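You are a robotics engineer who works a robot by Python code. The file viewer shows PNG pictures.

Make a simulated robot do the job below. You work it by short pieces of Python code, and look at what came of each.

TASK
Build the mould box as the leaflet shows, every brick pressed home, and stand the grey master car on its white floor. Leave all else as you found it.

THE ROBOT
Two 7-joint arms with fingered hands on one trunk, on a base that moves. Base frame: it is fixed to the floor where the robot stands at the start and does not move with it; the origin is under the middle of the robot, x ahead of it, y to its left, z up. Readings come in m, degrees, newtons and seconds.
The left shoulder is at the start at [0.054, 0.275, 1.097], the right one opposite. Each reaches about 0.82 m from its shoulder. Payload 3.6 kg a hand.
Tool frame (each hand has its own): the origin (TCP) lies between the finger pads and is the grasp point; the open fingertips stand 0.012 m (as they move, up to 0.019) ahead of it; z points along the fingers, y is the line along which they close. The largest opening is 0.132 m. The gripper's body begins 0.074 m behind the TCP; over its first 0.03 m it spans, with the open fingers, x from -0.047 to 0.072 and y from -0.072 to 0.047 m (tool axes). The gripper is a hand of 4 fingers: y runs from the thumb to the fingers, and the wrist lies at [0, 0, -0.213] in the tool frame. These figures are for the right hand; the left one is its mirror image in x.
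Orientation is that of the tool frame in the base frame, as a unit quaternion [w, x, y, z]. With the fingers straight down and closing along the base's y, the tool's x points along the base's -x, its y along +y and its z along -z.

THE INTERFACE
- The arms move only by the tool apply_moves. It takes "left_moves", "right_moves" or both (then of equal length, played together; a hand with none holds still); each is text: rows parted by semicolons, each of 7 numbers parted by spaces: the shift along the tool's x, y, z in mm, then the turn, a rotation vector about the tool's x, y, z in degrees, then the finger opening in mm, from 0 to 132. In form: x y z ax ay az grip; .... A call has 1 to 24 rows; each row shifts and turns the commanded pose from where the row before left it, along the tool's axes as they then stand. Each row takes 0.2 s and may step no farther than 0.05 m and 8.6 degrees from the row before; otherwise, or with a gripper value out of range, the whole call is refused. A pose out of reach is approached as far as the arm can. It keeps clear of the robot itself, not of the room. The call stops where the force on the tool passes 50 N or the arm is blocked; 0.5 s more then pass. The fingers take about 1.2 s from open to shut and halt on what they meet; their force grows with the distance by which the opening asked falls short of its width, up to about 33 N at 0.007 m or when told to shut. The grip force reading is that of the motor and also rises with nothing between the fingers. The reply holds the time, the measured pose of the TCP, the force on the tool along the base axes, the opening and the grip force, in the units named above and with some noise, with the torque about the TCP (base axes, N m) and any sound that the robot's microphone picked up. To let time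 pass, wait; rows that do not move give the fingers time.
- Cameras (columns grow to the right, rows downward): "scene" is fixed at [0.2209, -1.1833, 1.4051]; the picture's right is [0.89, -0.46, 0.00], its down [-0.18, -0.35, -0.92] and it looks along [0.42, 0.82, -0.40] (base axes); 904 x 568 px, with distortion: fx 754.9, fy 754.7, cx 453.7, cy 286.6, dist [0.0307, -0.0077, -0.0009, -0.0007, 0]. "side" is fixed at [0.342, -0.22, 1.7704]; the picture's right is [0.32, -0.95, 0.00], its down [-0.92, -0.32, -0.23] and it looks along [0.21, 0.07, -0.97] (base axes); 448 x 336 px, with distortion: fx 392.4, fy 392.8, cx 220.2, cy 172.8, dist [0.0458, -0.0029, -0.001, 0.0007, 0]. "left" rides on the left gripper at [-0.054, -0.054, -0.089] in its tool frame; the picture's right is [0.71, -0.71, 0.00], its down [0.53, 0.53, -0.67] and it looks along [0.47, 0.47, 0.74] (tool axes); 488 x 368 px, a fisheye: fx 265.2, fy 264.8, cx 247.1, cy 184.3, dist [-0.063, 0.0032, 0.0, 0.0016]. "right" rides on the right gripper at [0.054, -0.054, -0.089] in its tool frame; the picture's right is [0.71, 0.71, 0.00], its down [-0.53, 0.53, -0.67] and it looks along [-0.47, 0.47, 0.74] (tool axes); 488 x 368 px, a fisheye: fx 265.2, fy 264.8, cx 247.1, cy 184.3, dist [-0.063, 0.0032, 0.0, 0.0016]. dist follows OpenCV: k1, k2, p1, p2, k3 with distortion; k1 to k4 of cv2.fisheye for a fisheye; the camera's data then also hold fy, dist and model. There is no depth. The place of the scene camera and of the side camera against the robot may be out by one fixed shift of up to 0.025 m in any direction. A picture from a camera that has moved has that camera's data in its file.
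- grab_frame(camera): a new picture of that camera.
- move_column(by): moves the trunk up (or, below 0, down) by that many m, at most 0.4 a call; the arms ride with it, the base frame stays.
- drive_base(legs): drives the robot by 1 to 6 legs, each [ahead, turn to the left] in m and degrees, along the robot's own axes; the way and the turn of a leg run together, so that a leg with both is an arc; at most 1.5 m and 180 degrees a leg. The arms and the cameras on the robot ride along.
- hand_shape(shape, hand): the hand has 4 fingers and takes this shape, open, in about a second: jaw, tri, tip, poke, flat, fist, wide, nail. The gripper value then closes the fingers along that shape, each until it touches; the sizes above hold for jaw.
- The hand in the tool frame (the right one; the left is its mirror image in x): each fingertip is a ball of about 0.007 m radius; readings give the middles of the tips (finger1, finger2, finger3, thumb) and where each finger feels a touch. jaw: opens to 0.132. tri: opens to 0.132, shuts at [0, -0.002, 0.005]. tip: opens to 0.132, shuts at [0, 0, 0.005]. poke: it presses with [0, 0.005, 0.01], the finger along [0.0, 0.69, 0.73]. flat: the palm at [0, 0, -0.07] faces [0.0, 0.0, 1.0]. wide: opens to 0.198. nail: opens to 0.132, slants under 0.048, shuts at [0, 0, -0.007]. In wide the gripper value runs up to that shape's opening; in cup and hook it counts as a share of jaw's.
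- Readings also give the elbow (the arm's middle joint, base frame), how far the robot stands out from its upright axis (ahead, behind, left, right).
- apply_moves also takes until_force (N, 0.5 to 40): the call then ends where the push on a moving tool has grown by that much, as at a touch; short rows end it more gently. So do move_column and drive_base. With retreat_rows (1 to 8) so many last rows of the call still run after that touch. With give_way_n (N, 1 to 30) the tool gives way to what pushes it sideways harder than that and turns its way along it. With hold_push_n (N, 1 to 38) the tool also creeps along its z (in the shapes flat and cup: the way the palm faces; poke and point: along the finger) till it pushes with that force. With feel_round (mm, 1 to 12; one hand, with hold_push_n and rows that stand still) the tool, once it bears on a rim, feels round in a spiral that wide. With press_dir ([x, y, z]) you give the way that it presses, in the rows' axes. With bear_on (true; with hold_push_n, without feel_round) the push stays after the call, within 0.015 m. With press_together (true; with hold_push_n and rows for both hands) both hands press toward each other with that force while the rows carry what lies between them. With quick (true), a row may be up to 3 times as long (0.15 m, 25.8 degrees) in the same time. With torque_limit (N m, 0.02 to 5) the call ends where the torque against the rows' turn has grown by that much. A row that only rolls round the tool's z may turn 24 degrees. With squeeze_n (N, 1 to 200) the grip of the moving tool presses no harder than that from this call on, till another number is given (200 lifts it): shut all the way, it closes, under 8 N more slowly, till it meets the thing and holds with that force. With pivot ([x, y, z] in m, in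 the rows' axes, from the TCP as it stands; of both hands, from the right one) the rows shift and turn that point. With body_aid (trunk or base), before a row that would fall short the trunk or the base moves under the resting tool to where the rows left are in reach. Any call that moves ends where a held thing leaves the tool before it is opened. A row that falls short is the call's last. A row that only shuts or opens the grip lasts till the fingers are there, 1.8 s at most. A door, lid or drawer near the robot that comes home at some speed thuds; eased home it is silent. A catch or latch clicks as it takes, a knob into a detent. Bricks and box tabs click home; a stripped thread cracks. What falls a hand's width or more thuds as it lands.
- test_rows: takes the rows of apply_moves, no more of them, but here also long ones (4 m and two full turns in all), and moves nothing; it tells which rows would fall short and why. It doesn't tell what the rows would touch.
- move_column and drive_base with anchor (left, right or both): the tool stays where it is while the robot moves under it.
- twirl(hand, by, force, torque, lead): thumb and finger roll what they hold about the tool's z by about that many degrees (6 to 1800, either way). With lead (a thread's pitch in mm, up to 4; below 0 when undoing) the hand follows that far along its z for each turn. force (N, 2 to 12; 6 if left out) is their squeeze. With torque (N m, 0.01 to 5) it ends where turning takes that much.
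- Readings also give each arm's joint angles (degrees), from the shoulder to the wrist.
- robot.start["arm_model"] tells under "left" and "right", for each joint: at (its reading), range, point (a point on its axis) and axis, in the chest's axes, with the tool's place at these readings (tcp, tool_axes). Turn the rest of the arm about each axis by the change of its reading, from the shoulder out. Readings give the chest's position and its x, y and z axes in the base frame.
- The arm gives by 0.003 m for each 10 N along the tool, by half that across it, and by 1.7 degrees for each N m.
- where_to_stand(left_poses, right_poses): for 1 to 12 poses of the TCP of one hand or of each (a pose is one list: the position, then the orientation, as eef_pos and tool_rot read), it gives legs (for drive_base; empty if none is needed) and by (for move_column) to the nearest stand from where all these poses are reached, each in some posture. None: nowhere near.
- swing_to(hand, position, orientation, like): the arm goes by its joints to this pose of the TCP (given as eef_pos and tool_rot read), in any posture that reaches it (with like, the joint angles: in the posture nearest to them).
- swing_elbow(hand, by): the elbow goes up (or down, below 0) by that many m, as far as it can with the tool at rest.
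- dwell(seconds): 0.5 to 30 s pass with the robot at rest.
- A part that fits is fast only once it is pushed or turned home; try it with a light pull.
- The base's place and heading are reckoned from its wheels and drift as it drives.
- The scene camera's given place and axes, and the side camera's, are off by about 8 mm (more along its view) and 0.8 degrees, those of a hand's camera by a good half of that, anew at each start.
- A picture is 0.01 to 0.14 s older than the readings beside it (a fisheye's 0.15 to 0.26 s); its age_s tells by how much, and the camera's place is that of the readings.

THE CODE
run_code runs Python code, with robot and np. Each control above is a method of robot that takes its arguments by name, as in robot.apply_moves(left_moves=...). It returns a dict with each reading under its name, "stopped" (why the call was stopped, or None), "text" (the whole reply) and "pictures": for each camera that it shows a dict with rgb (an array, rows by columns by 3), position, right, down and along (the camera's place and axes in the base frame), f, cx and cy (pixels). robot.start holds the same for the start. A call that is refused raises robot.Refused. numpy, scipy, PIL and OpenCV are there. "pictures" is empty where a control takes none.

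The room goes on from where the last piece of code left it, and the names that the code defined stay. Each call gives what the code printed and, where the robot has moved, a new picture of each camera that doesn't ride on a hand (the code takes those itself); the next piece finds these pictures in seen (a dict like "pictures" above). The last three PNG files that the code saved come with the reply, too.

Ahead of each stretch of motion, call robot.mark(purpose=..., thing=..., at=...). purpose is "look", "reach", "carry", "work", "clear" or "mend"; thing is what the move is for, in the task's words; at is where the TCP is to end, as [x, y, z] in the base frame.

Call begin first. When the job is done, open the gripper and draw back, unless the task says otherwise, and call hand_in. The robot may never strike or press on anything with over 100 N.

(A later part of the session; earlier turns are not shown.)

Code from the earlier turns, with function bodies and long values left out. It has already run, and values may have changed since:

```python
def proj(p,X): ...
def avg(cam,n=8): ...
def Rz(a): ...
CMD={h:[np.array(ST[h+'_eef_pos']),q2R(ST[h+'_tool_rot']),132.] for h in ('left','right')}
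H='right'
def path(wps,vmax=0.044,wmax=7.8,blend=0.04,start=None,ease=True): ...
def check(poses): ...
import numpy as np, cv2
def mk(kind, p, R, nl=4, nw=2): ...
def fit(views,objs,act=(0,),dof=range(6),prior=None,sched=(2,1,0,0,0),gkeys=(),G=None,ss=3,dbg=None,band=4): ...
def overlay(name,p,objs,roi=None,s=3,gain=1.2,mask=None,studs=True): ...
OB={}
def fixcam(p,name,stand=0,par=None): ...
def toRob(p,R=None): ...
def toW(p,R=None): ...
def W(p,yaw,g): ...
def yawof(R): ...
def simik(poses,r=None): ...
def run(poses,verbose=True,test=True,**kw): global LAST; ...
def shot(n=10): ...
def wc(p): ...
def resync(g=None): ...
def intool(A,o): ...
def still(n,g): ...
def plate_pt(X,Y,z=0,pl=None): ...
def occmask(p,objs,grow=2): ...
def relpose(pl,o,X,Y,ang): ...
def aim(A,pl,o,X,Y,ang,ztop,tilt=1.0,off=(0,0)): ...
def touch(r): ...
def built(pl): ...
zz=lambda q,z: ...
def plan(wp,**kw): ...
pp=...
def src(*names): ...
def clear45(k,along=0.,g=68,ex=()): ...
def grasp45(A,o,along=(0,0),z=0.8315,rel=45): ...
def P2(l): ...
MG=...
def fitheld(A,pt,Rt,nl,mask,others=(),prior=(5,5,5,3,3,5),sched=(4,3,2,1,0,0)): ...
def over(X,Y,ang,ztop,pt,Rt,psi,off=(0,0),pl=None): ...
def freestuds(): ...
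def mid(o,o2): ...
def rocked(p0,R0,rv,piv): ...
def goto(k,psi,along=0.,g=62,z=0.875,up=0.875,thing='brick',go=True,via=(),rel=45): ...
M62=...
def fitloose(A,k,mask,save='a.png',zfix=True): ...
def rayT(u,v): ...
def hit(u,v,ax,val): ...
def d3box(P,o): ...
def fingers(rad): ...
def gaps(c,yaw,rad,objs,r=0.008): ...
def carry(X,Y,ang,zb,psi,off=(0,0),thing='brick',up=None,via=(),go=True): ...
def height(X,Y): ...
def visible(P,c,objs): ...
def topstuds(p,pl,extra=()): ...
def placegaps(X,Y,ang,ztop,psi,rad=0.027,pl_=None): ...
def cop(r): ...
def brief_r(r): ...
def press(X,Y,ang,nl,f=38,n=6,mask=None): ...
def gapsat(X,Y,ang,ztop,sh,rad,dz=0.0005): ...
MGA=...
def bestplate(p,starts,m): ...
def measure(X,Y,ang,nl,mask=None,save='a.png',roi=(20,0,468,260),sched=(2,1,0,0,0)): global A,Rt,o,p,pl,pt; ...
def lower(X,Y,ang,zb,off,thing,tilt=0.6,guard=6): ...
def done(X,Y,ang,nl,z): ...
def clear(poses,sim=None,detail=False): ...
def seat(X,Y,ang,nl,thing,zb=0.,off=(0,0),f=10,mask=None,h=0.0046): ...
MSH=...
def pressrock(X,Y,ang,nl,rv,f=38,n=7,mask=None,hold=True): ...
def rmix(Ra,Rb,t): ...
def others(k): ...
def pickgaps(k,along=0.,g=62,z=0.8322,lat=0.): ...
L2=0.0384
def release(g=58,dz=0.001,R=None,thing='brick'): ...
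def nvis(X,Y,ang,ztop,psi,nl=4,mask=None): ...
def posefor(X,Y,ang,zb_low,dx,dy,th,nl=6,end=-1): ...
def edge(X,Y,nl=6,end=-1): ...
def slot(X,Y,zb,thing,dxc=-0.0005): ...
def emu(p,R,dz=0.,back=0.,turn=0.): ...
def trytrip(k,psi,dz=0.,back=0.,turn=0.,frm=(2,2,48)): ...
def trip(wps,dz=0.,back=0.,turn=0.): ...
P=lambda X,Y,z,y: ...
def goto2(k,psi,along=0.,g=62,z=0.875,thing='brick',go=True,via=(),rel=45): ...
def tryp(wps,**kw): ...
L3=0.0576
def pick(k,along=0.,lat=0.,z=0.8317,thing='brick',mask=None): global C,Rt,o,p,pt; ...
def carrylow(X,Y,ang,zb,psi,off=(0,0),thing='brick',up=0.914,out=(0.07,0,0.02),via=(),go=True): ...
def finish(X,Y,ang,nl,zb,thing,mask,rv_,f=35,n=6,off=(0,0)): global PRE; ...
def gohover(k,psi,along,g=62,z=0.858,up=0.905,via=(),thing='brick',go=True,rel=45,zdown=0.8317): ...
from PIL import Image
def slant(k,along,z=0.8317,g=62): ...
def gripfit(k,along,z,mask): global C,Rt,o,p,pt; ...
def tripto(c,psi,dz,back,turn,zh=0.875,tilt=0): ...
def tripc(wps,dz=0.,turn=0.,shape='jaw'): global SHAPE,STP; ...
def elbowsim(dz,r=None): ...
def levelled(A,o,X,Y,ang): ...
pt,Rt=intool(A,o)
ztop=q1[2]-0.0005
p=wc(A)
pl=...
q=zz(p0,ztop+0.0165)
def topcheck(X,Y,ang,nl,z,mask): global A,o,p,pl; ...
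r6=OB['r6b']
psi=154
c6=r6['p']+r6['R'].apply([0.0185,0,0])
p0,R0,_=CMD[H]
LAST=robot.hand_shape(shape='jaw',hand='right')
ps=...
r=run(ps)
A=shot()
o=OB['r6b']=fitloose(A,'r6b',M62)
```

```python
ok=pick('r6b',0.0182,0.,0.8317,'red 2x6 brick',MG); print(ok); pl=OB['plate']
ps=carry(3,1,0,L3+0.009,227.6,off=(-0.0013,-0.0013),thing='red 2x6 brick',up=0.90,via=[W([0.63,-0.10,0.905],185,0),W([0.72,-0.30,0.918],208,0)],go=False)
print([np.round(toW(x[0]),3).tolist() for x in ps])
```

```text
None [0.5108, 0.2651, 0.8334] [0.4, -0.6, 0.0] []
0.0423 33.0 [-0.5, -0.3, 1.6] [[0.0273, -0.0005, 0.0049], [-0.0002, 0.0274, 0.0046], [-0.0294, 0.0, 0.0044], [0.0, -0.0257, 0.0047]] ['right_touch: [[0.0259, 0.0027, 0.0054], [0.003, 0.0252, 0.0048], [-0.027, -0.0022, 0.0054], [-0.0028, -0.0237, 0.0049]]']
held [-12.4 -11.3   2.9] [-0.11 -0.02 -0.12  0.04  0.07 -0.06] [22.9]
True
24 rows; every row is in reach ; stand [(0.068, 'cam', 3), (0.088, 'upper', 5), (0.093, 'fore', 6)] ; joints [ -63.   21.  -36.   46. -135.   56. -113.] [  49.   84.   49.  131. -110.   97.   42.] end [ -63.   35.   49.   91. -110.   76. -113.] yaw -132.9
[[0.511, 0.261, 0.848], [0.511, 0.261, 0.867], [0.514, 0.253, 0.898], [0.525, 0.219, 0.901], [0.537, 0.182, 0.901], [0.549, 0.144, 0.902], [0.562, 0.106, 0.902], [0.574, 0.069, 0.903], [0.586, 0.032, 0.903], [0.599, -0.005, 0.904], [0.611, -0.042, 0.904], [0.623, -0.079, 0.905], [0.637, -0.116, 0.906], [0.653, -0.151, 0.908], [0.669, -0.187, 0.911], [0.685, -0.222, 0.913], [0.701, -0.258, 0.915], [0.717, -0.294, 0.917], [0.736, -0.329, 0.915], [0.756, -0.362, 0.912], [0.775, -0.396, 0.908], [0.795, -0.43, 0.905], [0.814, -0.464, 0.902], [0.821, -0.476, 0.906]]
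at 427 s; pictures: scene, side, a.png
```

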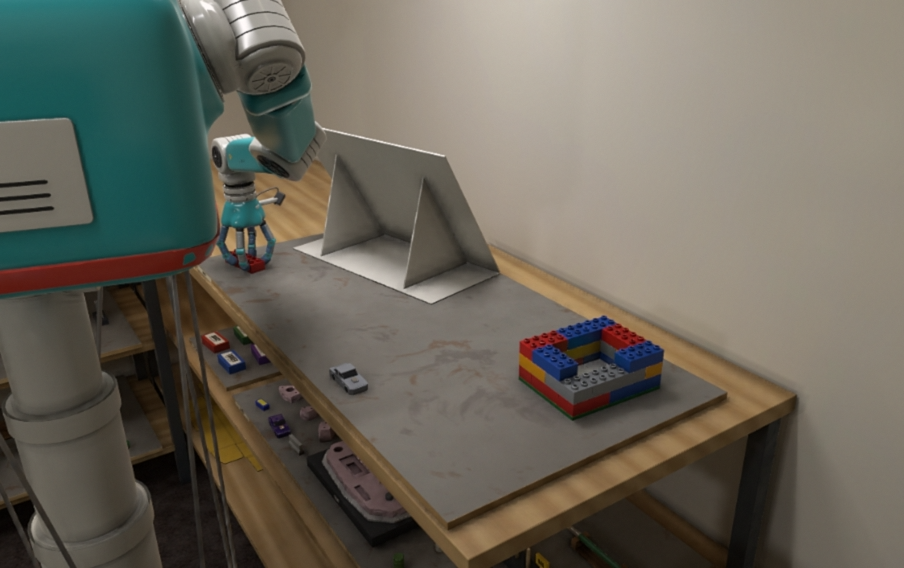

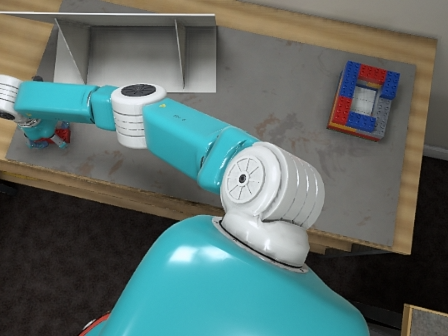

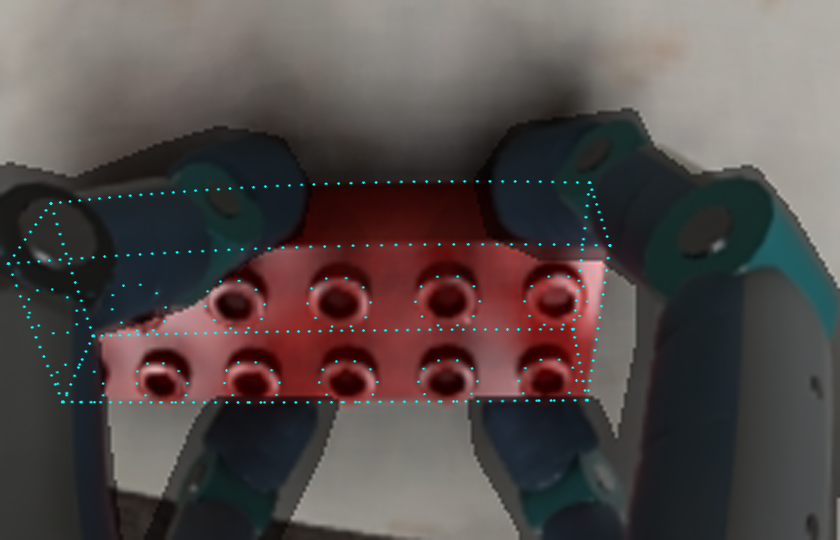

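```python
for sh,z_,rad in (((15.5,-1.3),L3+0.0056,0.027),((16.8,0),L3,0.027),((16.8,0),L3,0.036),((20,0),L3,0.036),((20,0),L3,0.034)):
    print(sh,z_,rad,gapsat(3,1,0,z_,sh,rad,dz=0.0024)[:3])
q,R=over(3,1,0,L3+0.009+0.0192,pt,Rt,227.6,(-0.0010,-0.0013)); p0,R0,_=CMD[H]; first=(p0+[0,0,0.012],R0,0)
for xv,zv in ((0.63,0.90),(0.63,0.868),(0.66,0.868)):
    ps=[first]+path([(zz(p0,0.86),R0,0),W([xv-0.06,0.06,0.862],170,0),W([xv,-0.10,zv],186,0),W([0.70,-0.25,zv+0.015 if zv<0.89 else 0.91],200,0),W([0.745,-0.34,0.918],212,0),(zz(q,0.919),R,0),(q,R,0)],start=first,blend=0.02,vmax=0.043)
    sim=simik(ps); Qs=np.array([s[0] for s in sim]); r2,_=elbowsim(0.02); Q2=np.array([s[0] for s in simik(ps,r2)])
    print(xv,zv,len(ps),check(ps),clear(ps,sim),'J2max',Qs[:,1].max().round(),Q2[:,1].max().round(),np.round(Qs[-1]),np.round(Q2[-1]))
```

```text
(15.5, -1.3) 0.06319999999999999 0.027 [('f2', 'B17', 4.1), ('f3', 'B19', 5.7), ('th', 'B19', 6.5)]
(16.8, 0) 0.0576 0.027 [('f2', 'B17', 1.8), ('f3', 'B19', 3.4), ('th', 'B19', 3.4)]
(16.8, 0) 0.0576 0.036 [('f2', 'B17', -2.4), ('f3', 'B19', 3.3), ('th', 'B19', 3.3)]
(20, 0) 0.0576 0.036 [('f2', 'B17', 0.4), ('f3', 'B19', 2.0), ('th', 'B19', 2.0)]
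(20, 0) 0.0576 0.034 [('f3', 'B19', 1.2), ('th', 'B19', 1.2), ('f2', 'B17', 1.4)]
0.63 0.9 22 every row is in reach [(0.058, 'cam', 2), (0.097, 'f1', 0), (0.097, 'upper', 4)] J2max 89.0 121.0 [ -62.   34.   50.   91. -111.   78. -113.] [  25.  105. -144.   91. -118.  -33.  -31.]
0.63 0.868 22 every row is in reach [(0.058, 'cam', 2), (0.095, 'f1', 8), (0.097, 'upper', 4)] J2max 121.0 121.0 [  25.  105. -144.   91. -118.  -33.  -31.] [  25.  105. -144.   91. -118.  -33.  -31.]
0.66 0.868 22 every row is in reach [(0.045, 'cam', 9), (0.069, 'f1', 8), (0.079, 'fore', 10)] J2max 89.0 121.0 [ -62.   34.   50.   91. -111.   78. -113.] [  25.  105. -144.   91. -118.  -33.  -31.]
at 427 s; pictures: scene, side
```

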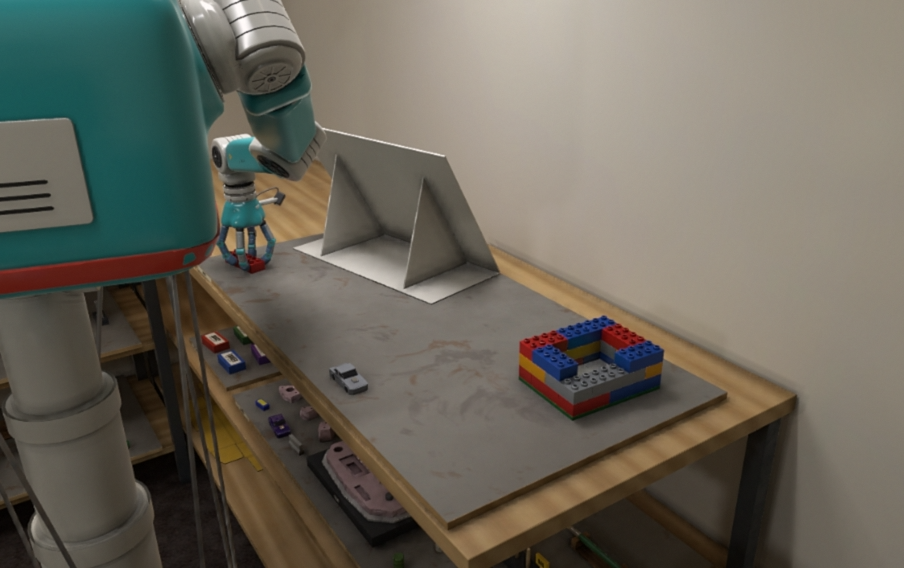

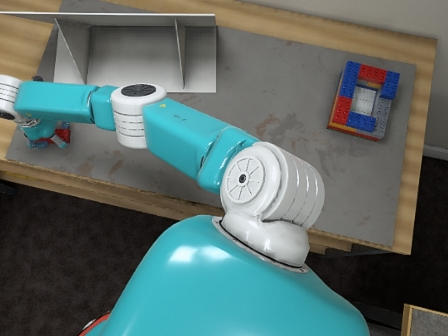

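```python
r1=dict(LAST); r1['chest position']=list(np.array(LAST['chest position'])+[0,0,0.1]); st=(p0+[0,0,0.1],R0,0)
for xv,zv in ((0.63,0.90),(0.65,0.91),(0.65,0.93)):
    ps=path([W([xv-0.06,0.06,0.915],170,0),W([xv,-0.10,zv],186,0),W([0.745,-0.34,0.919],212,0),(zz(q,0.919),R,0),(q,R,0)],start=st,blend=0.02,vmax=0.043)
    out=[]
    for e in (0,0.02,0.04,-0.03):
        r2,_=elbowsim(e) if e else (LAST,0); r2=dict(r2); r2['chest position']=r1['chest position']; sim=simik(ps,r2); Q2=np.array([s[0] for s in sim]); out.append((e,Q2[:,1].max().round(),np.round(Q2[-1]).astype(int).tolist()))
    print(xv,zv,len(ps),clear(ps,sim),out)
```

```text
0.63 0.9 20 [(0.059, 'cam', 0), (0.108, 'f1', 6), (0.109, 'fore', 9)] [(0, np.float64(96.0), [-36, 89, -66, 77, -144, -19, -10]), (0.02, np.float64(99.0), [-45, 87, -53, 77, -161, -17, 2]), (0.04, np.float64(99.0), [-45, 87, -53, 77, -161, -17, 2]), (-0.03, np.float64(52.0), [-60, 45, 24, 76, -100, 52, -113])]
0.65 0.91 20 [(0.057, 'cam', 0), (0.092, 'f1', 6), (0.095, 'fore', 9)] [(0, np.float64(96.0), [-34, 90, -70, 77, -141, -20, -12]), (0.02, np.float64(99.0), [-45, 87, -53, 77, -161, -17, 2]), (0.04, np.float64(100.0), [-45, 87, -53, 77, -161, -17, 2]), (-0.03, np.float64(50.0), [-60, 45, 24, 76, -100, 52, -113])]
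0.65 0.93 20 [(0.057, 'cam', 0), (0.094, 'f1', 6), (0.096, 'hand', 9)] [(0, np.float64(96.0), [-33, 90, -71, 77, -140, -20, -13]), (0.02, np.float64(99.0), [-45, 87, -53, 77, -161, -17, 2]), (0.04, np.float64(100.0), [-45, 87, -53, 77, -161, -17, 2]), (-0.03, np.float64(48.0), [-60, 45, 24, 76, -100, 52, -113])]
at 427 s; pictures: none, as the robot has not moved
```

```python
robot.mark(purpose='carry',thing='red 2x6 brick',at=list(map(float,q)))
r=robot.move_column(by=0.10); LAST=r; print(r['stopped'],r['right_eef_pos'],r['chest position'],r['right_opening'],r['right_grip_force'],r['right_joint angles'],r['right_elbow']); print(resync(0),CMD[H][0])
wp=[W([0.58,0.06,0.918],170,0),W([0.64,-0.10,0.912],186,0),W([0.745,-0.34,0.919],212,0),(zz(q,0.919),R,0),(q,R,0)]
ps=path(wp,blend=0.02,vmax=0.043)
for e in (0,-0.02,-0.035,-0.05):
    r2,_=elbowsim(e) if e else (LAST,0); sim=simik(ps,r2); Q2=np.array([s[0] for s in sim]); print(e,Q2[:,1].max().round(),np.round(Q2[-1]),clear(ps,sim))
print(check(ps+[(zz(q,0.858),R,0)]))
```

```text
None [0.5122, 0.2643, 0.9312] [0.173, -0.2496, 1.391] 0.0427 33.0 [54.7, 25.2, -57.7, 42.2, -116.0, 72.2, 41.0] [0.559, -0.0072, 1.2469]
0.0005528180704426995 [0.5114 0.2648 0.9321]
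0 99.0 [ -45.   88.  -53.   77. -161.  -17.    2.] [(0.058, 'cam', 0), (0.101, 'f1', 6), (0.104, 'fore', 9)]
-0.02 96.0 [ -39.   89.  -62.   77. -149.  -18.   -7.] [(0.058, 'cam', 0), (0.101, 'f1', 6), (0.104, 'fore', 9)]
-0.035 90.0 [ -60.   79.  -24.   76.  -33.   18. -138.] [(0.058, 'cam', 0), (0.101, 'f1', 6), (0.104, 'fore', 9)]
-0.05 50.0 [ -60.   45.   24.   76. -100.   53. -113.] [(0.058, 'cam', 0), (0.101, 'f1', 6), (0.104, 'fore', 9)]
every row is in reach
at 429 s; pictures: scene, side
```

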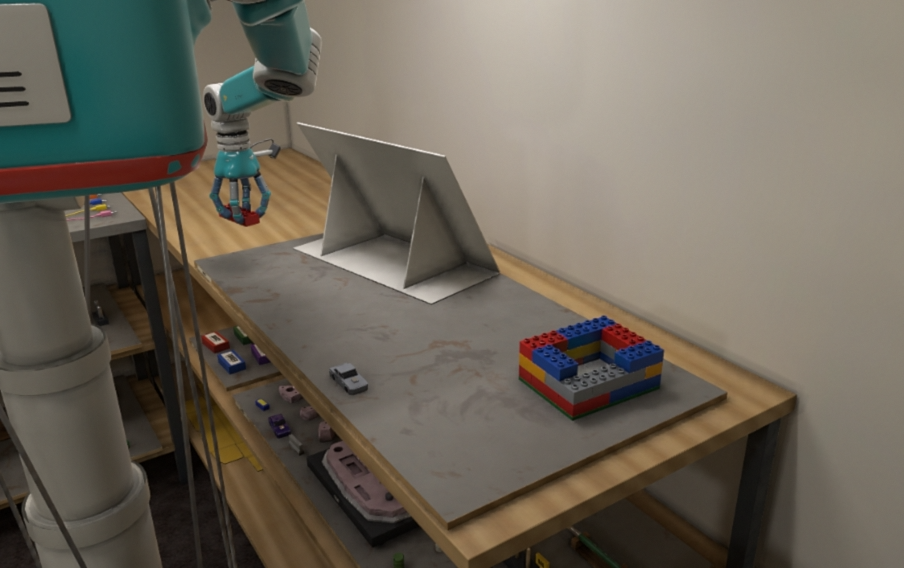

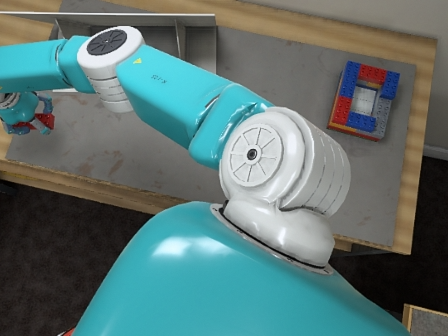

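```python
r=robot.swing_elbow(hand='right',by=-0.055); LAST=r; print(r['stopped'],r['right_eef_pos'],r['right_joint angles'],r['right_elbow'],r['right_opening'],r['right_grip_force']); print(resync(0),CMD[H][0])
ps=plan(wp,blend=0.02,vmax=0.043); Qs=np.array([s[0] for s in simik(ps)])
if Qs[:,1].max()<62 and check(ps)=='every row is in reach':
    r=run(ps); print(r['right_fingertips'],touch(r)); measure(3,1,0,6,MG,roi=(20,0,468,300))
```

```text
None [0.5124, 0.2649, 0.9331] [47.0, 15.0, -21.1, 41.5, -149.6, 82.6, 31.1] [0.5259, -0.0187, 1.2074] 0.0427 33.0
0.0005730650089444588 [0.5114 0.2648 0.9322]
20 rows; every row is in reach ; stand [(0.058, 'cam', 0), (0.101, 'f1', 6), (0.104, 'fore', 9)] ; joints [ -63.   18.  -21.   51. -149.   42. -113.] [  41.   67.   24.  115. -100.   94.   31.] end [ -60.   46.   23.   76. -100.   52. -113.] err 0.0002
at 431 s; pictures: scene, side
```

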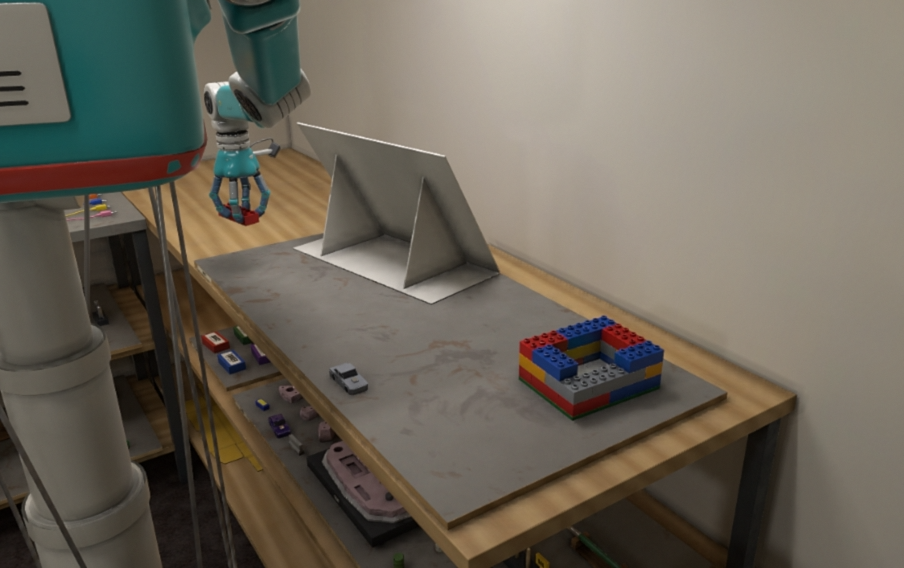

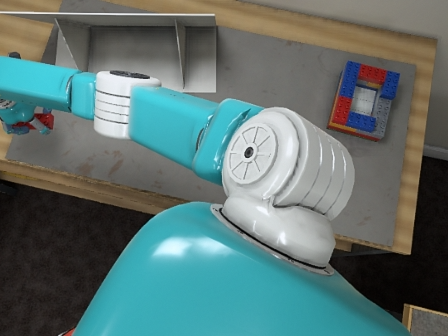

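```python
r=run(ps); print(r['right_fingertips'],touch(r)); measure(3,1,0,6,MG,roi=(20,0,468,300))
```

```text
{'stopped': None, 'time': 435.1, 'right_eef_pos': [0.8321, -0.4699, 0.9052], 'right_tool_rot': [0.0, 0.918, 0.398, -0.001], 'right_wrist_force': [-0.1, 0.3, -0.6], 'right_wrist_torque': [0.01, -0.02, 0.0], 'right_opening': 0.0426, 'right_grip_force': 33.0, 'right_joint angles': [-63.6, 73.8, -13.7, 76.2, -51.5, 22.6, -125.1], 'right_elbow': [0.7021, -0.4745, 1.38], 'robot x, y, heading': [0.1718, -0.2509, 81.8]}
["right joints allow a turn about the tool's z of: [360.0, -60.0]", 'stops so far: 1']
[[0.0258, 0.0, 0.005], [-0.0002, 0.0274, 0.0046], [-0.0282, -0.0002, 0.0038], [0.0008, -0.0253, 0.0047]] ['right_touch: [[0.0248, 0.0025, 0.0092], [0.0029, 0.0251, 0.007], [-0.0254, -0.0025, 0.0075], [-0.0021, -0.0228, 0.0038]]']
plate [ 0.8378 -0.4315  0.817 ] [ 0.12 -0.41  2.56] n 16 med 0.11 | held [-12.6 -11.6   1.5] err [20.5]
rel [-2.81  2.42 87.42  1.16  0.61 -1.25] [-2.75  2.51 87.84  0.67  0.47 -1.1 ] 9 0.14
at 435 s; pictures: scene, side, a.png
```

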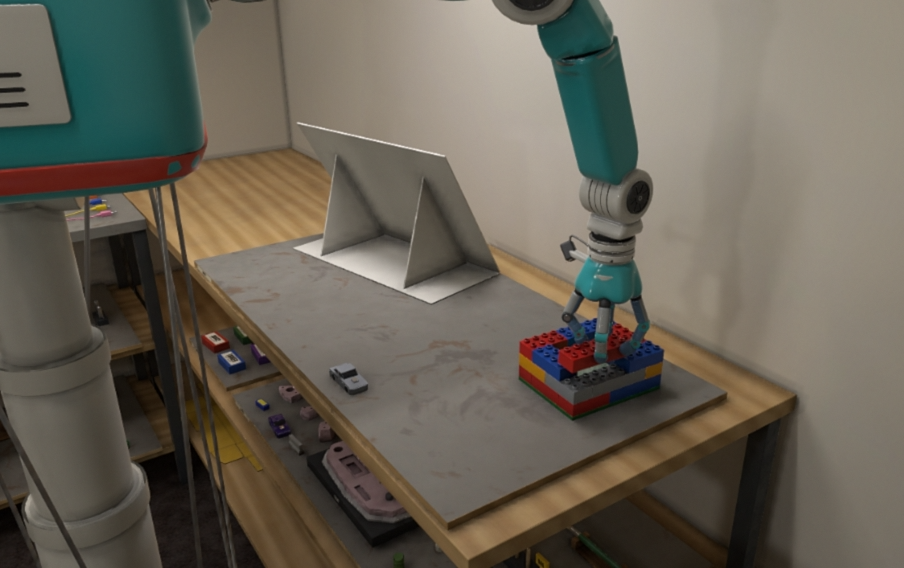

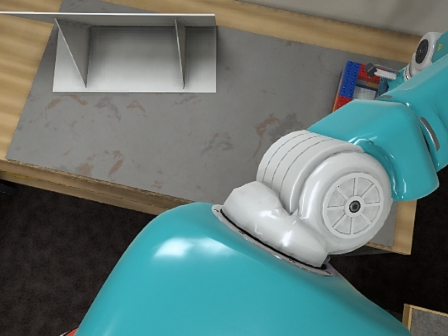

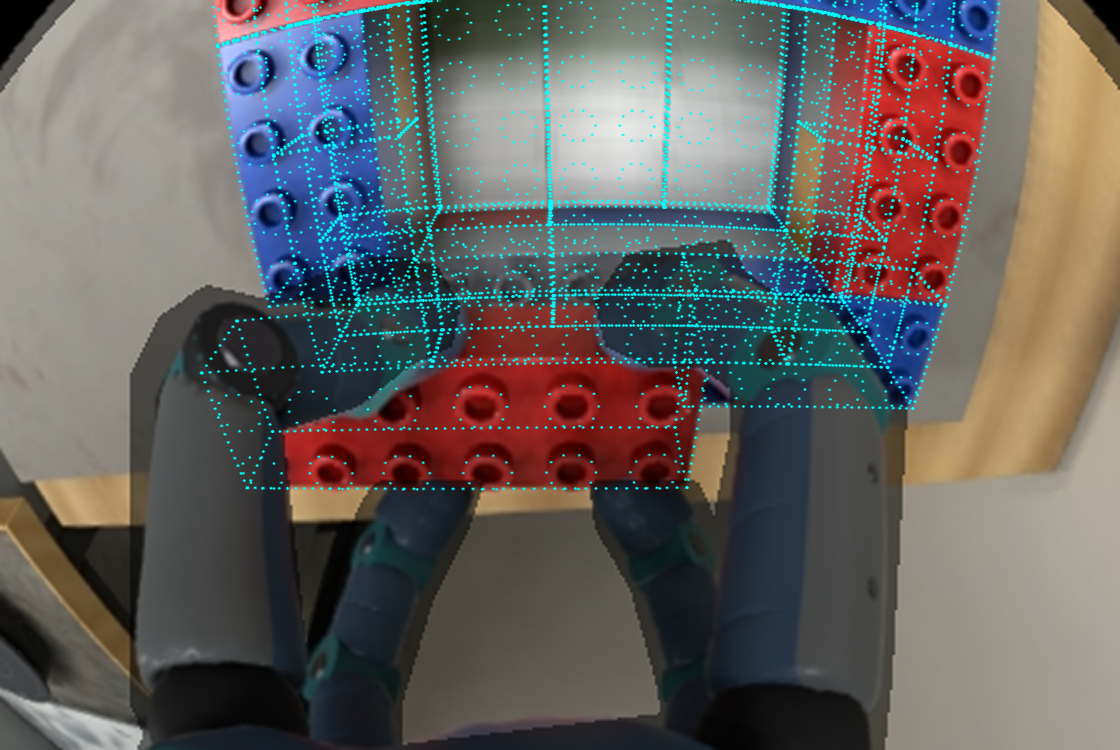

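```python
q,R=aim(A,pl,o,3,1,0,0.0192+L2+0.0066,tilt=0.6,off=(-0.0012,-0.0014))
c=check([(zz(q,CMD[H][0][2]-0.002),R,0),(q,R,0),(zz(q,0.856),R,0)]); print(c,np.round(simik([(q,R,0),(zz(q,0.856),R,0)])[-1][0]))
if c=='every row is in reach':
    r=lower(3,1,0,L2+0.0066,(-0.0012,-0.0014),'red 2x6 brick',guard=4); print(r['right_joint angles']); measure(3,1,0,6,MG,roi=(20,0,468,300))
```

```text
every row is in reach [ -51.   67.  -21.   65.  -56.   24. -127.]
None [0.8319, -0.4708, 0.8825] cmd [ 0.8332 -0.4724  0.8822] [-0.4, 0.1, -0.3] [-0.03, 0.01, 0.01]
[-57.8, 70.7, -17.2, 71.4, -54.2, 23.2, -126.2]
plate [ 0.8373 -0.4289  0.818 ] [ 0.19 -0.37  2.39] n 17 med 0.11 | held [-12.5 -11.7   1.4] err [19.4]
rel [-0.9  -1.73 62.68  1.01  0.02  0.32] [-0.89 -1.77 62.88  0.14 -0.11  0.36] 9 0.1
at 437 s; pictures: scene, side, a.png
```

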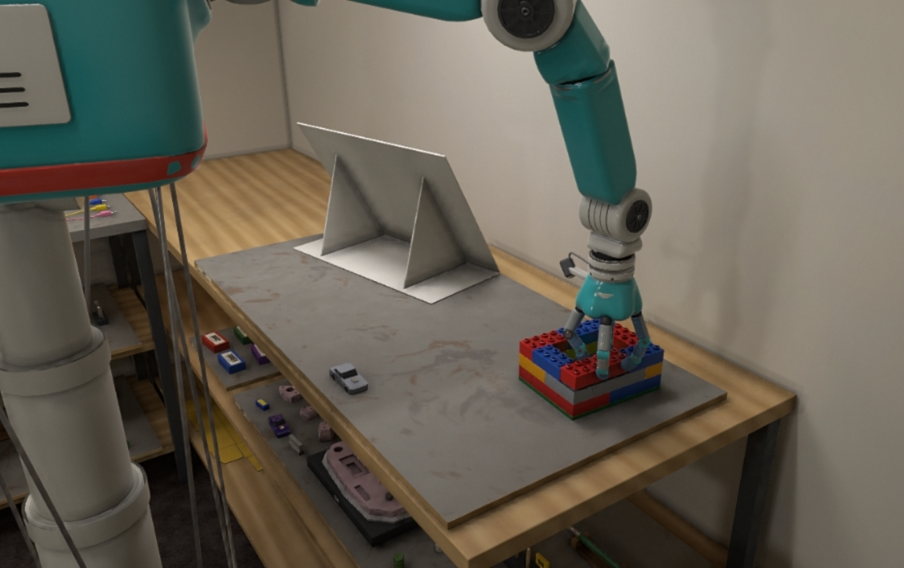

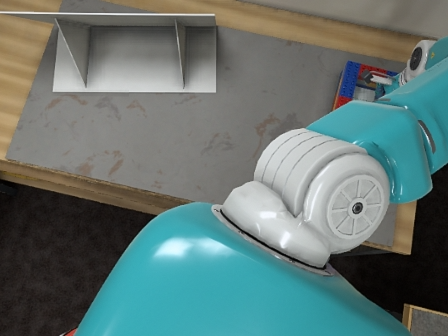

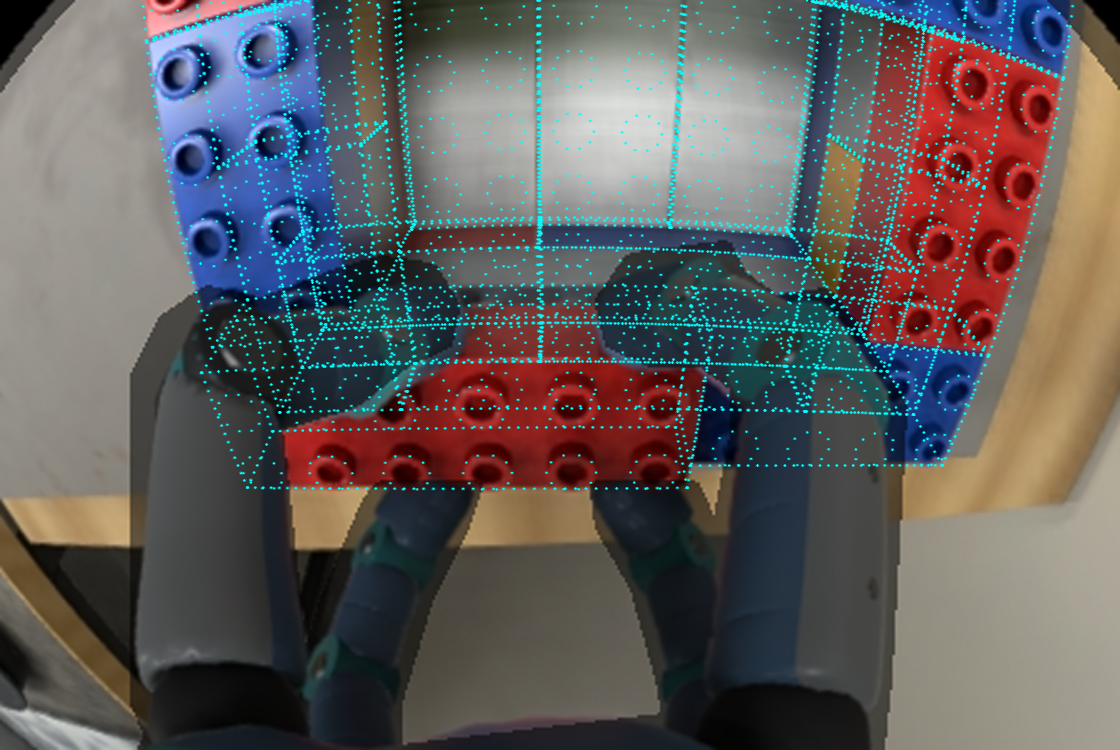

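```python
seat(3,1,0,6,'red 2x6 brick',zb=L2,mask=MG,h=0.0052,f=11); PRE=list(CMD[H]); print(LAST['right_fingertips'],touch(LAST))
```

```text
slid [-0.8, -0.1, -0.4]
None t 439.6 [0.8338, -0.4705, 0.8797] cmd [ 0.8342 -0.471   0.8758] F [-1.0, 0.3, 11.9] T [0.01, 0.03, -0.06] cop [-1.1  0.2] brick at [-17.   -1.5] []
plate [ 0.8377 -0.4298  0.8175] [ 0.19 -0.3   2.74] n 17 med 0.1 | held [-12.5 -11.6   1.3] err [19.0]
rel [-0.07  0.25 60.77  0.63  0.53 -0.16] [-0.07  0.39 61.14  0.04  0.42 -0.18] 9 0.14
[[0.0258, 0.0, 0.005], [0.0, 0.027, 0.0035], [-0.0282, -0.0002, 0.0038], [0.0008, -0.0253, 0.0047]] ['right_touch: [[0.0252, 0.0028, 0.0089], [0.0022, 0.026, 0.0071], [-0.0264, -0.0034, 0.0077], [-0.0019, -0.0229, 0.0039]]']
at 440 s; pictures: scene, side, a.png
```

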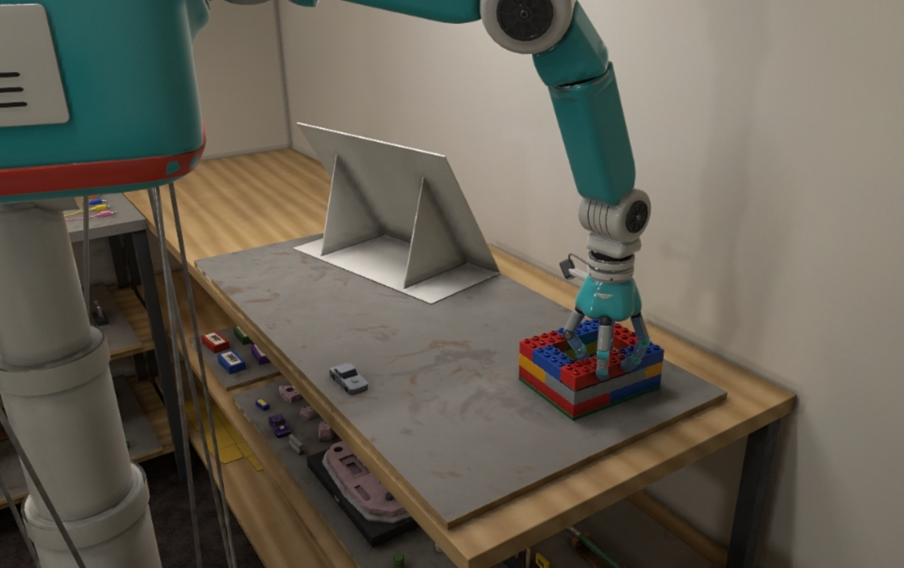

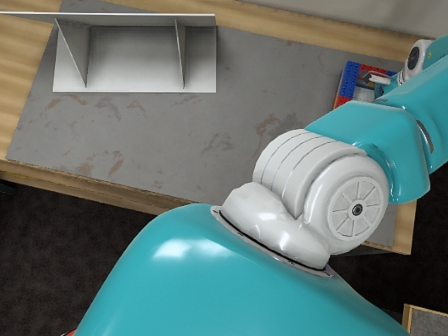

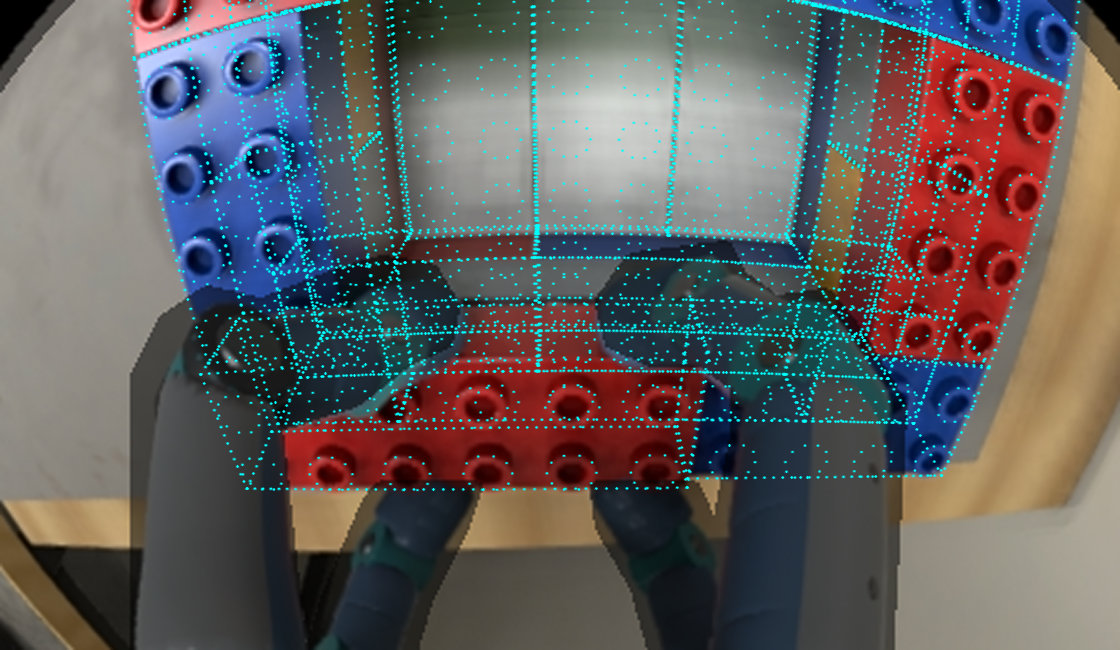

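```python
ok=pressrock(3,1,0,6,np.array([-0.2,-2.6,0]),f=38,n=7,mask=MG); print(ok)
```

```text
None t 441.3 [0.835, -0.4698, 0.8754] cmd [ 0.8339 -0.471   0.8606] F [-2.5, -0.4, 38.0] T [-0.01, 0.44, 0.07] cop [-11.3  -0.3] brick at [-16.9  -1.5] ['heard: click']
[[0.0258, 0.0, 0.005], [0.0, 0.0272, 0.0047], [-0.0282, -0.0002, 0.0038], [0.0008, -0.0253, 0.0047]] ['right_touch: [[0.0249, 0.0034, 0.0109], [0.0027, 0.0257, 0.0063], [-0.027, -0.0028, 0.0074], [-0.0019, -0.0232, 0.0037]]']
plate [ 0.8366 -0.43    0.8183] [ 0.24 -0.38  2.7 ] n 17 med 0.08 | held [-12.3 -11.4  -0.3] err [19.4]
rel [-0.14  0.22 57.66  0.66 -0.06 -0.05] [-0.17  0.39 58.02  0.11 -0.14 -0.12] 8 0.14
True
at 441 s; pictures: scene, side, a.png
```

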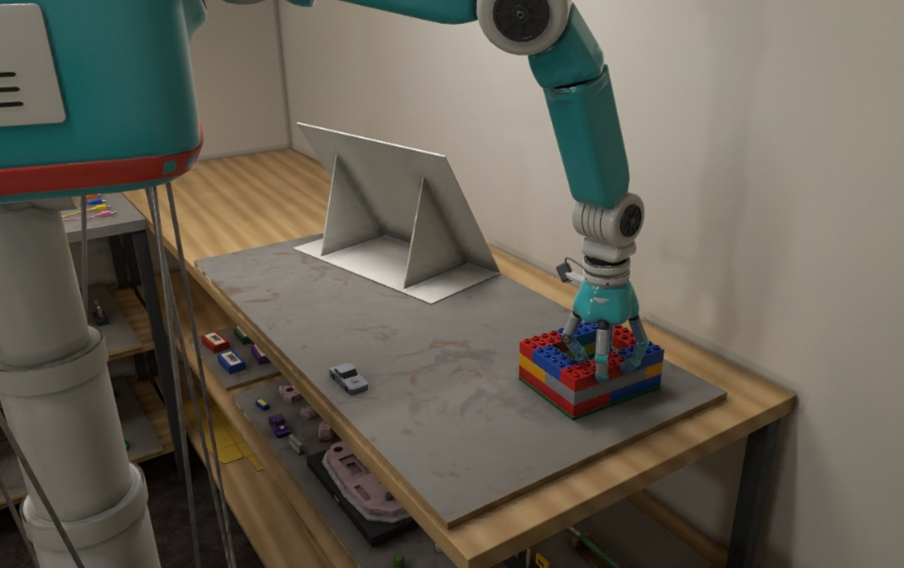

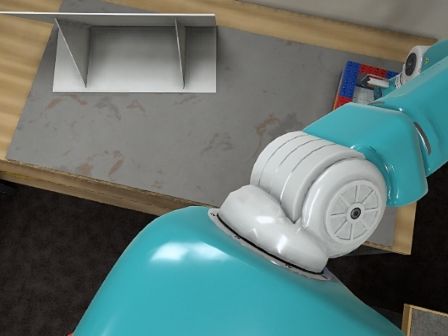

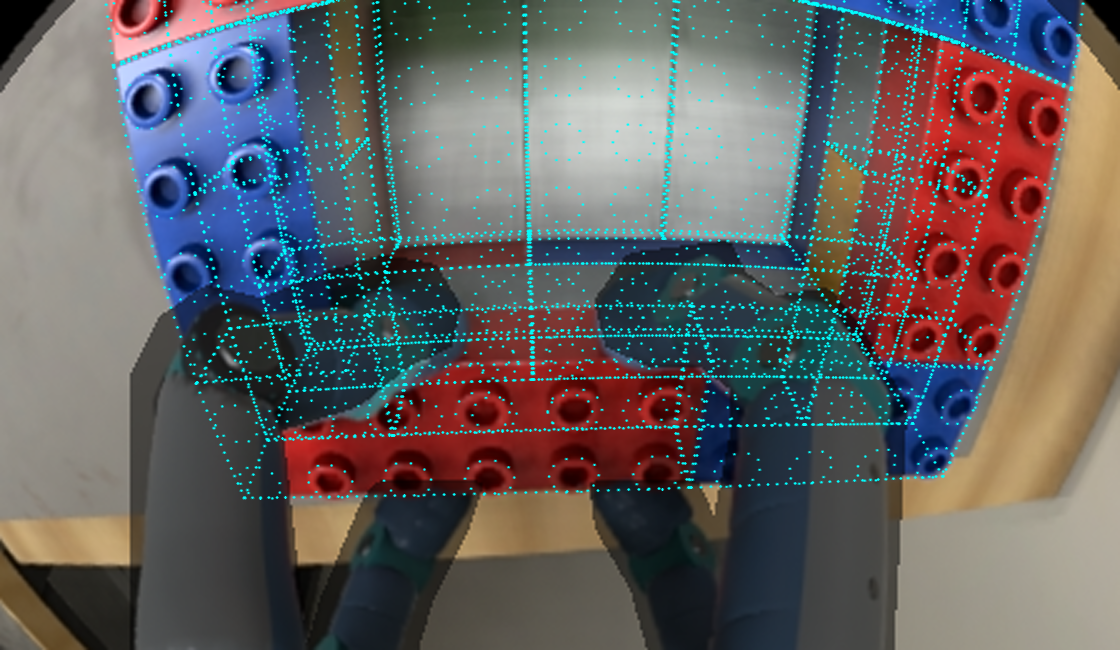

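```python
done(3,1,0,6,L3); p0,R0,_=CMD[H]; R=rmix(R0,PRE[1],0.65); z=LAST['right_eef_pos'][2]+0.001; q=np.r_[0.5*(p0[:2]+PRE[0][:2]),z]; ex=toRob(pl['p'],pl['R'])[1].apply([1,0,0]); ex[2]=0
robot.mark(purpose='clear',thing='red 2x6 brick',at=list(map(float,q+[0,0,0.03])))
r=run([(zz(p0,(p0[2]+z)/2),R0,0),(q,R,0),(q,R,52),(q+ex*0.0025+[0,0,0.002],R,58),(q+ex*0.003+[0,0,0.004],R,58)],verbose=False)
print('released',r['stopped'],r['right_eef_pos'],r['right_wrist_force'],r['right_opening'],r['right_fingertips'],touch(r),[l for l in r['text'].split('\n') if 'heard' in l],r['right_joint angles'])
```

```text
released None [0.8397, -0.4691, 0.881] [0.0, 0.2, -0.5] 0.0583 [[0.0348, -0.0003, 0.0051], [0.0002, 0.0358, 0.005], [-0.0356, 0.0001, 0.0046], [0.0004, -0.035, 0.0048]] [] [] [-56.8, 71.0, -18.1, 70.9, -55.0, 22.4, -124.8]
at 443 s; pictures: scene, side
```

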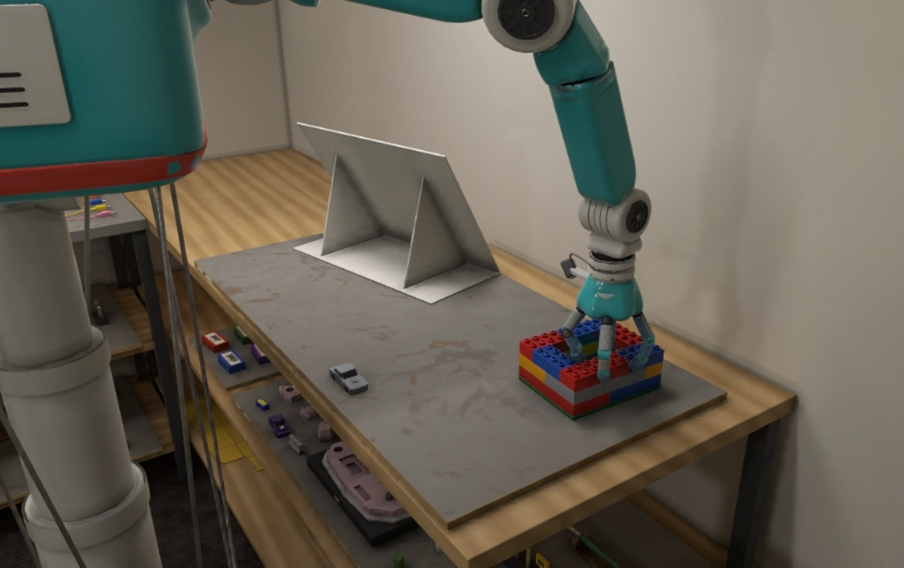

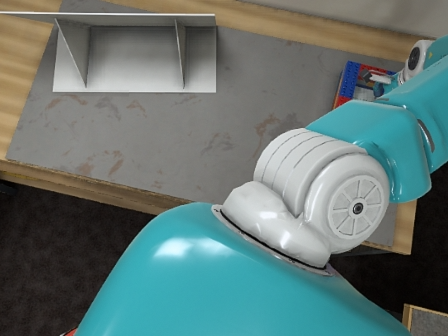

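```python
SC=avg('scene',40); sc=fixcam(SC,'scene')
def big(name,p,x0,y0,x1,y1,s,gam=1.0,sharp=0):
    img=np.clip(p['rgb'],0,255).astype(np.float32)[y0:y1,x0:x1]
    im=cv2.resize(img,None,fx=s,fy=s,interpolation=cv2.INTER_LANCZOS4)
    if sharp: im=im+sharp*(im-cv2.GaussianBlur(im,(0,0),s*1.0))
    im=(np.clip(im/255,0,1)**gam*255).astype(np.uint8); im=np.ascontiguousarray(im)
    for x in range((x0//5+1)*5,x1,5):
        X=int((x-x0+.5)*s); cv2.line(im,(X,0),(X,8),(255,255,0),1); cv2.putText(im,str(x),(X-12,20),0,.4,(255,255,0),1)
    for y in range((y0//5+1)*5,y1,5):
        Y=int((y-y0+.5)*s); cv2.line(im,(0,Y),(8,Y),(255,255,0),1); cv2.putText(im,str(y),(10,Y+4),0,.4,(255,255,0),1)
    if name: Image.fromarray(im).save(name)
    return im
big('a.png',sc,322,354,378,402,18,0.7,1.5)
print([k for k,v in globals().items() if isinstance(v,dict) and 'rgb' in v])
print(sc['position'])
```

```text
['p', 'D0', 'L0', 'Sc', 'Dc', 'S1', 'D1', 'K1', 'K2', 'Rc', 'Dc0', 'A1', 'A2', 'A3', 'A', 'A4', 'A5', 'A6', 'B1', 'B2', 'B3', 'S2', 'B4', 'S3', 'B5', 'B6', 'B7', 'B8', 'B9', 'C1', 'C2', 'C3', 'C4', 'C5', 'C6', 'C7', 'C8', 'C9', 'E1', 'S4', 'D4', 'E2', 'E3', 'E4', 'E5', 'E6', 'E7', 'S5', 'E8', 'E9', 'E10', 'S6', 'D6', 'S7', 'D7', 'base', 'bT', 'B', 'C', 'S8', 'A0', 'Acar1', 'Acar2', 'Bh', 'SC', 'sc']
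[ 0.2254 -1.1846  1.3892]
at 443 s; pictures: a.png
```

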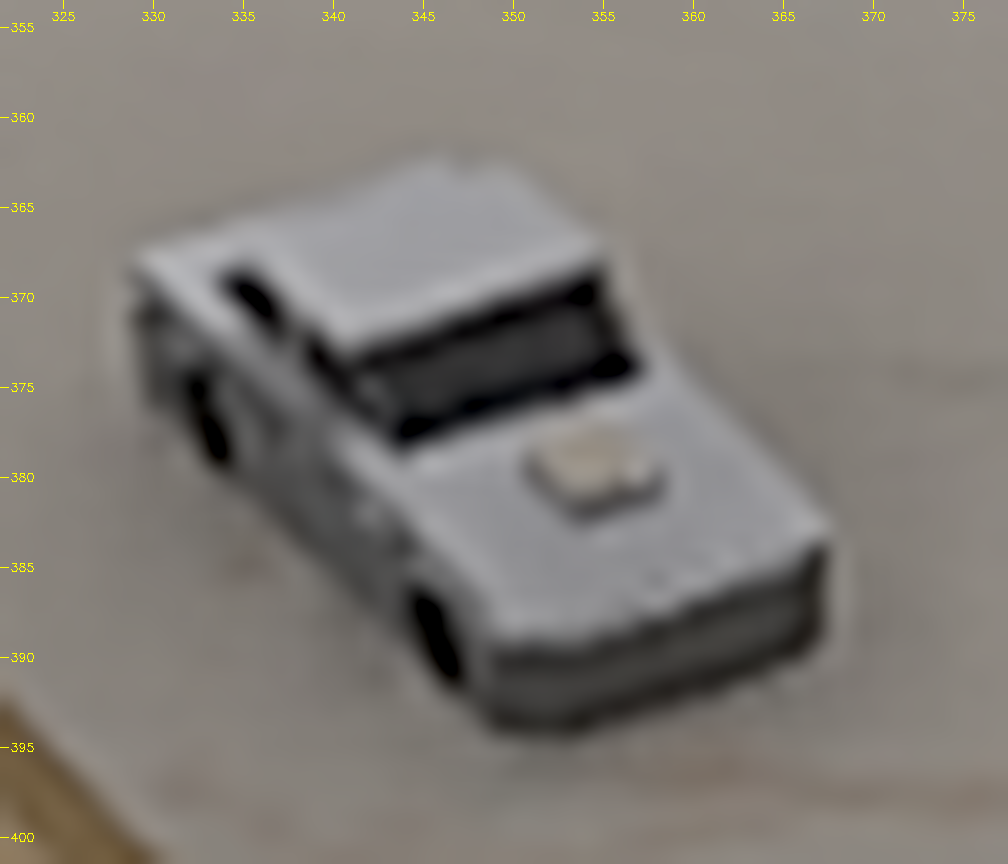

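```python
cc=np.array([0.529,-0.2585,0.822]); tiles=[]
for k,v in list(globals().items()):
    if isinstance(v,dict) and 'rgb' in v and k not in('p','sc','SC','bT'):
        sh=v['rgb'].shape[:2]
        try:
            if sh==(368,488):
                if 'stand' not in v: continue
                pp=wc(v)
            elif sh==(336,448): pp=fixcam(v,'side')
            else: continue
        except Exception as e: continue
        d=np.linalg.norm(pp['position']-cc); u,w=proj(pp,cc[None])[0]
        if np.dot(cc-pp['position'],pp['along'])>0 and 10<u<sh[1]-10 and 10<w<sh[0]-10:
            h=int(max(pp['f']*0.05/d,20)); x0,y0=max(int(u)-h,0),max(int(w)-h,0)
            im=cv2.resize(np.clip(pp['rgb'],0,255).astype(np.uint8)[y0:y0+2*h,x0:x0+2*h],(300,300),interpolation=cv2.INTER_LANCZOS4); cv2.putText(im,'%s %.2f'%(k,d),(3,14),0,.5,(255,255,0),1); tiles.append((d,im)); print(k,round(d,2),np.round(pp['position'],2))
tiles=[t for d,t in sorted(tiles,key=lambda t:t[0])][:16]
while len(tiles)%4: tiles.append(np.zeros((300,300,3),np.uint8))
Image.fromarray(np.vstack([np.hstack(tiles[i:i+4]) for i in range(0,len(tiles),4)])).save('a.png')
```

```text
D0 0.95 [ 0.35 -0.23  1.76]
Dc 0.94 [ 0.35 -0.23  1.74]
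D1 0.95 [ 0.35 -0.23  1.76]
Dc0 0.94 [ 0.35 -0.23  1.74]
A6 0.27 [ 0.71 -0.15  0.99]
B1 0.45 [ 0.9  -0.49  0.94]
B2 0.45 [ 0.91 -0.49  0.92]
B3 0.45 [ 0.91 -0.49  0.92]
B4 0.45 [ 0.91 -0.49  0.92]
B5 0.45 [ 0.91 -0.49  0.92]
B6 0.45 [ 0.91 -0.49  0.91]
B7 0.45 [ 0.91 -0.49  0.91]
B8 0.45 [ 0.9  -0.49  0.92]
B9 0.45 [ 0.91 -0.49  0.91]
C1 0.16 [ 0.59 -0.3   0.97]
C2 0.12 [ 0.59 -0.31  0.92]
C3 0.14 [ 0.59 -0.31  0.94]
C4 0.14 [ 0.59 -0.31  0.94]
C5 0.48 [ 0.94 -0.48  0.94]
C6 0.48 [ 0.94 -0.49  0.94]
C7 0.48 [ 0.94 -0.49  0.94]
C8 0.48 [ 0.94 -0.49  0.93]
C9 0.48 [ 0.94 -0.49  0.93]
D4 0.95 [ 0.35 -0.23  1.76]
E5 0.4 [ 0.84 -0.48  0.93]
E6 0.4 [ 0.84 -0.48  0.92]
E7 0.4 [ 0.84 -0.48  0.92]
E8 0.4 [ 0.84 -0.48  0.92]
E9 0.4 [ 0.84 -0.49  0.92]
E10 0.41 [ 0.86 -0.48  0.91]
D6 0.95 [ 0.35 -0.23  1.76]
D7 0.95 [ 0.35 -0.23  1.76]
B 0.64 [0.54 0.38 0.92]
A0 0.39 [ 0.89 -0.26  0.98]
Acar1 0.21 [ 0.51 -0.42  0.95]
Acar2 0.19 [ 0.51 -0.42  0.93]
Bh 0.75 [0.51 0.36 1.25]
at 443 s; pictures: a.png
```

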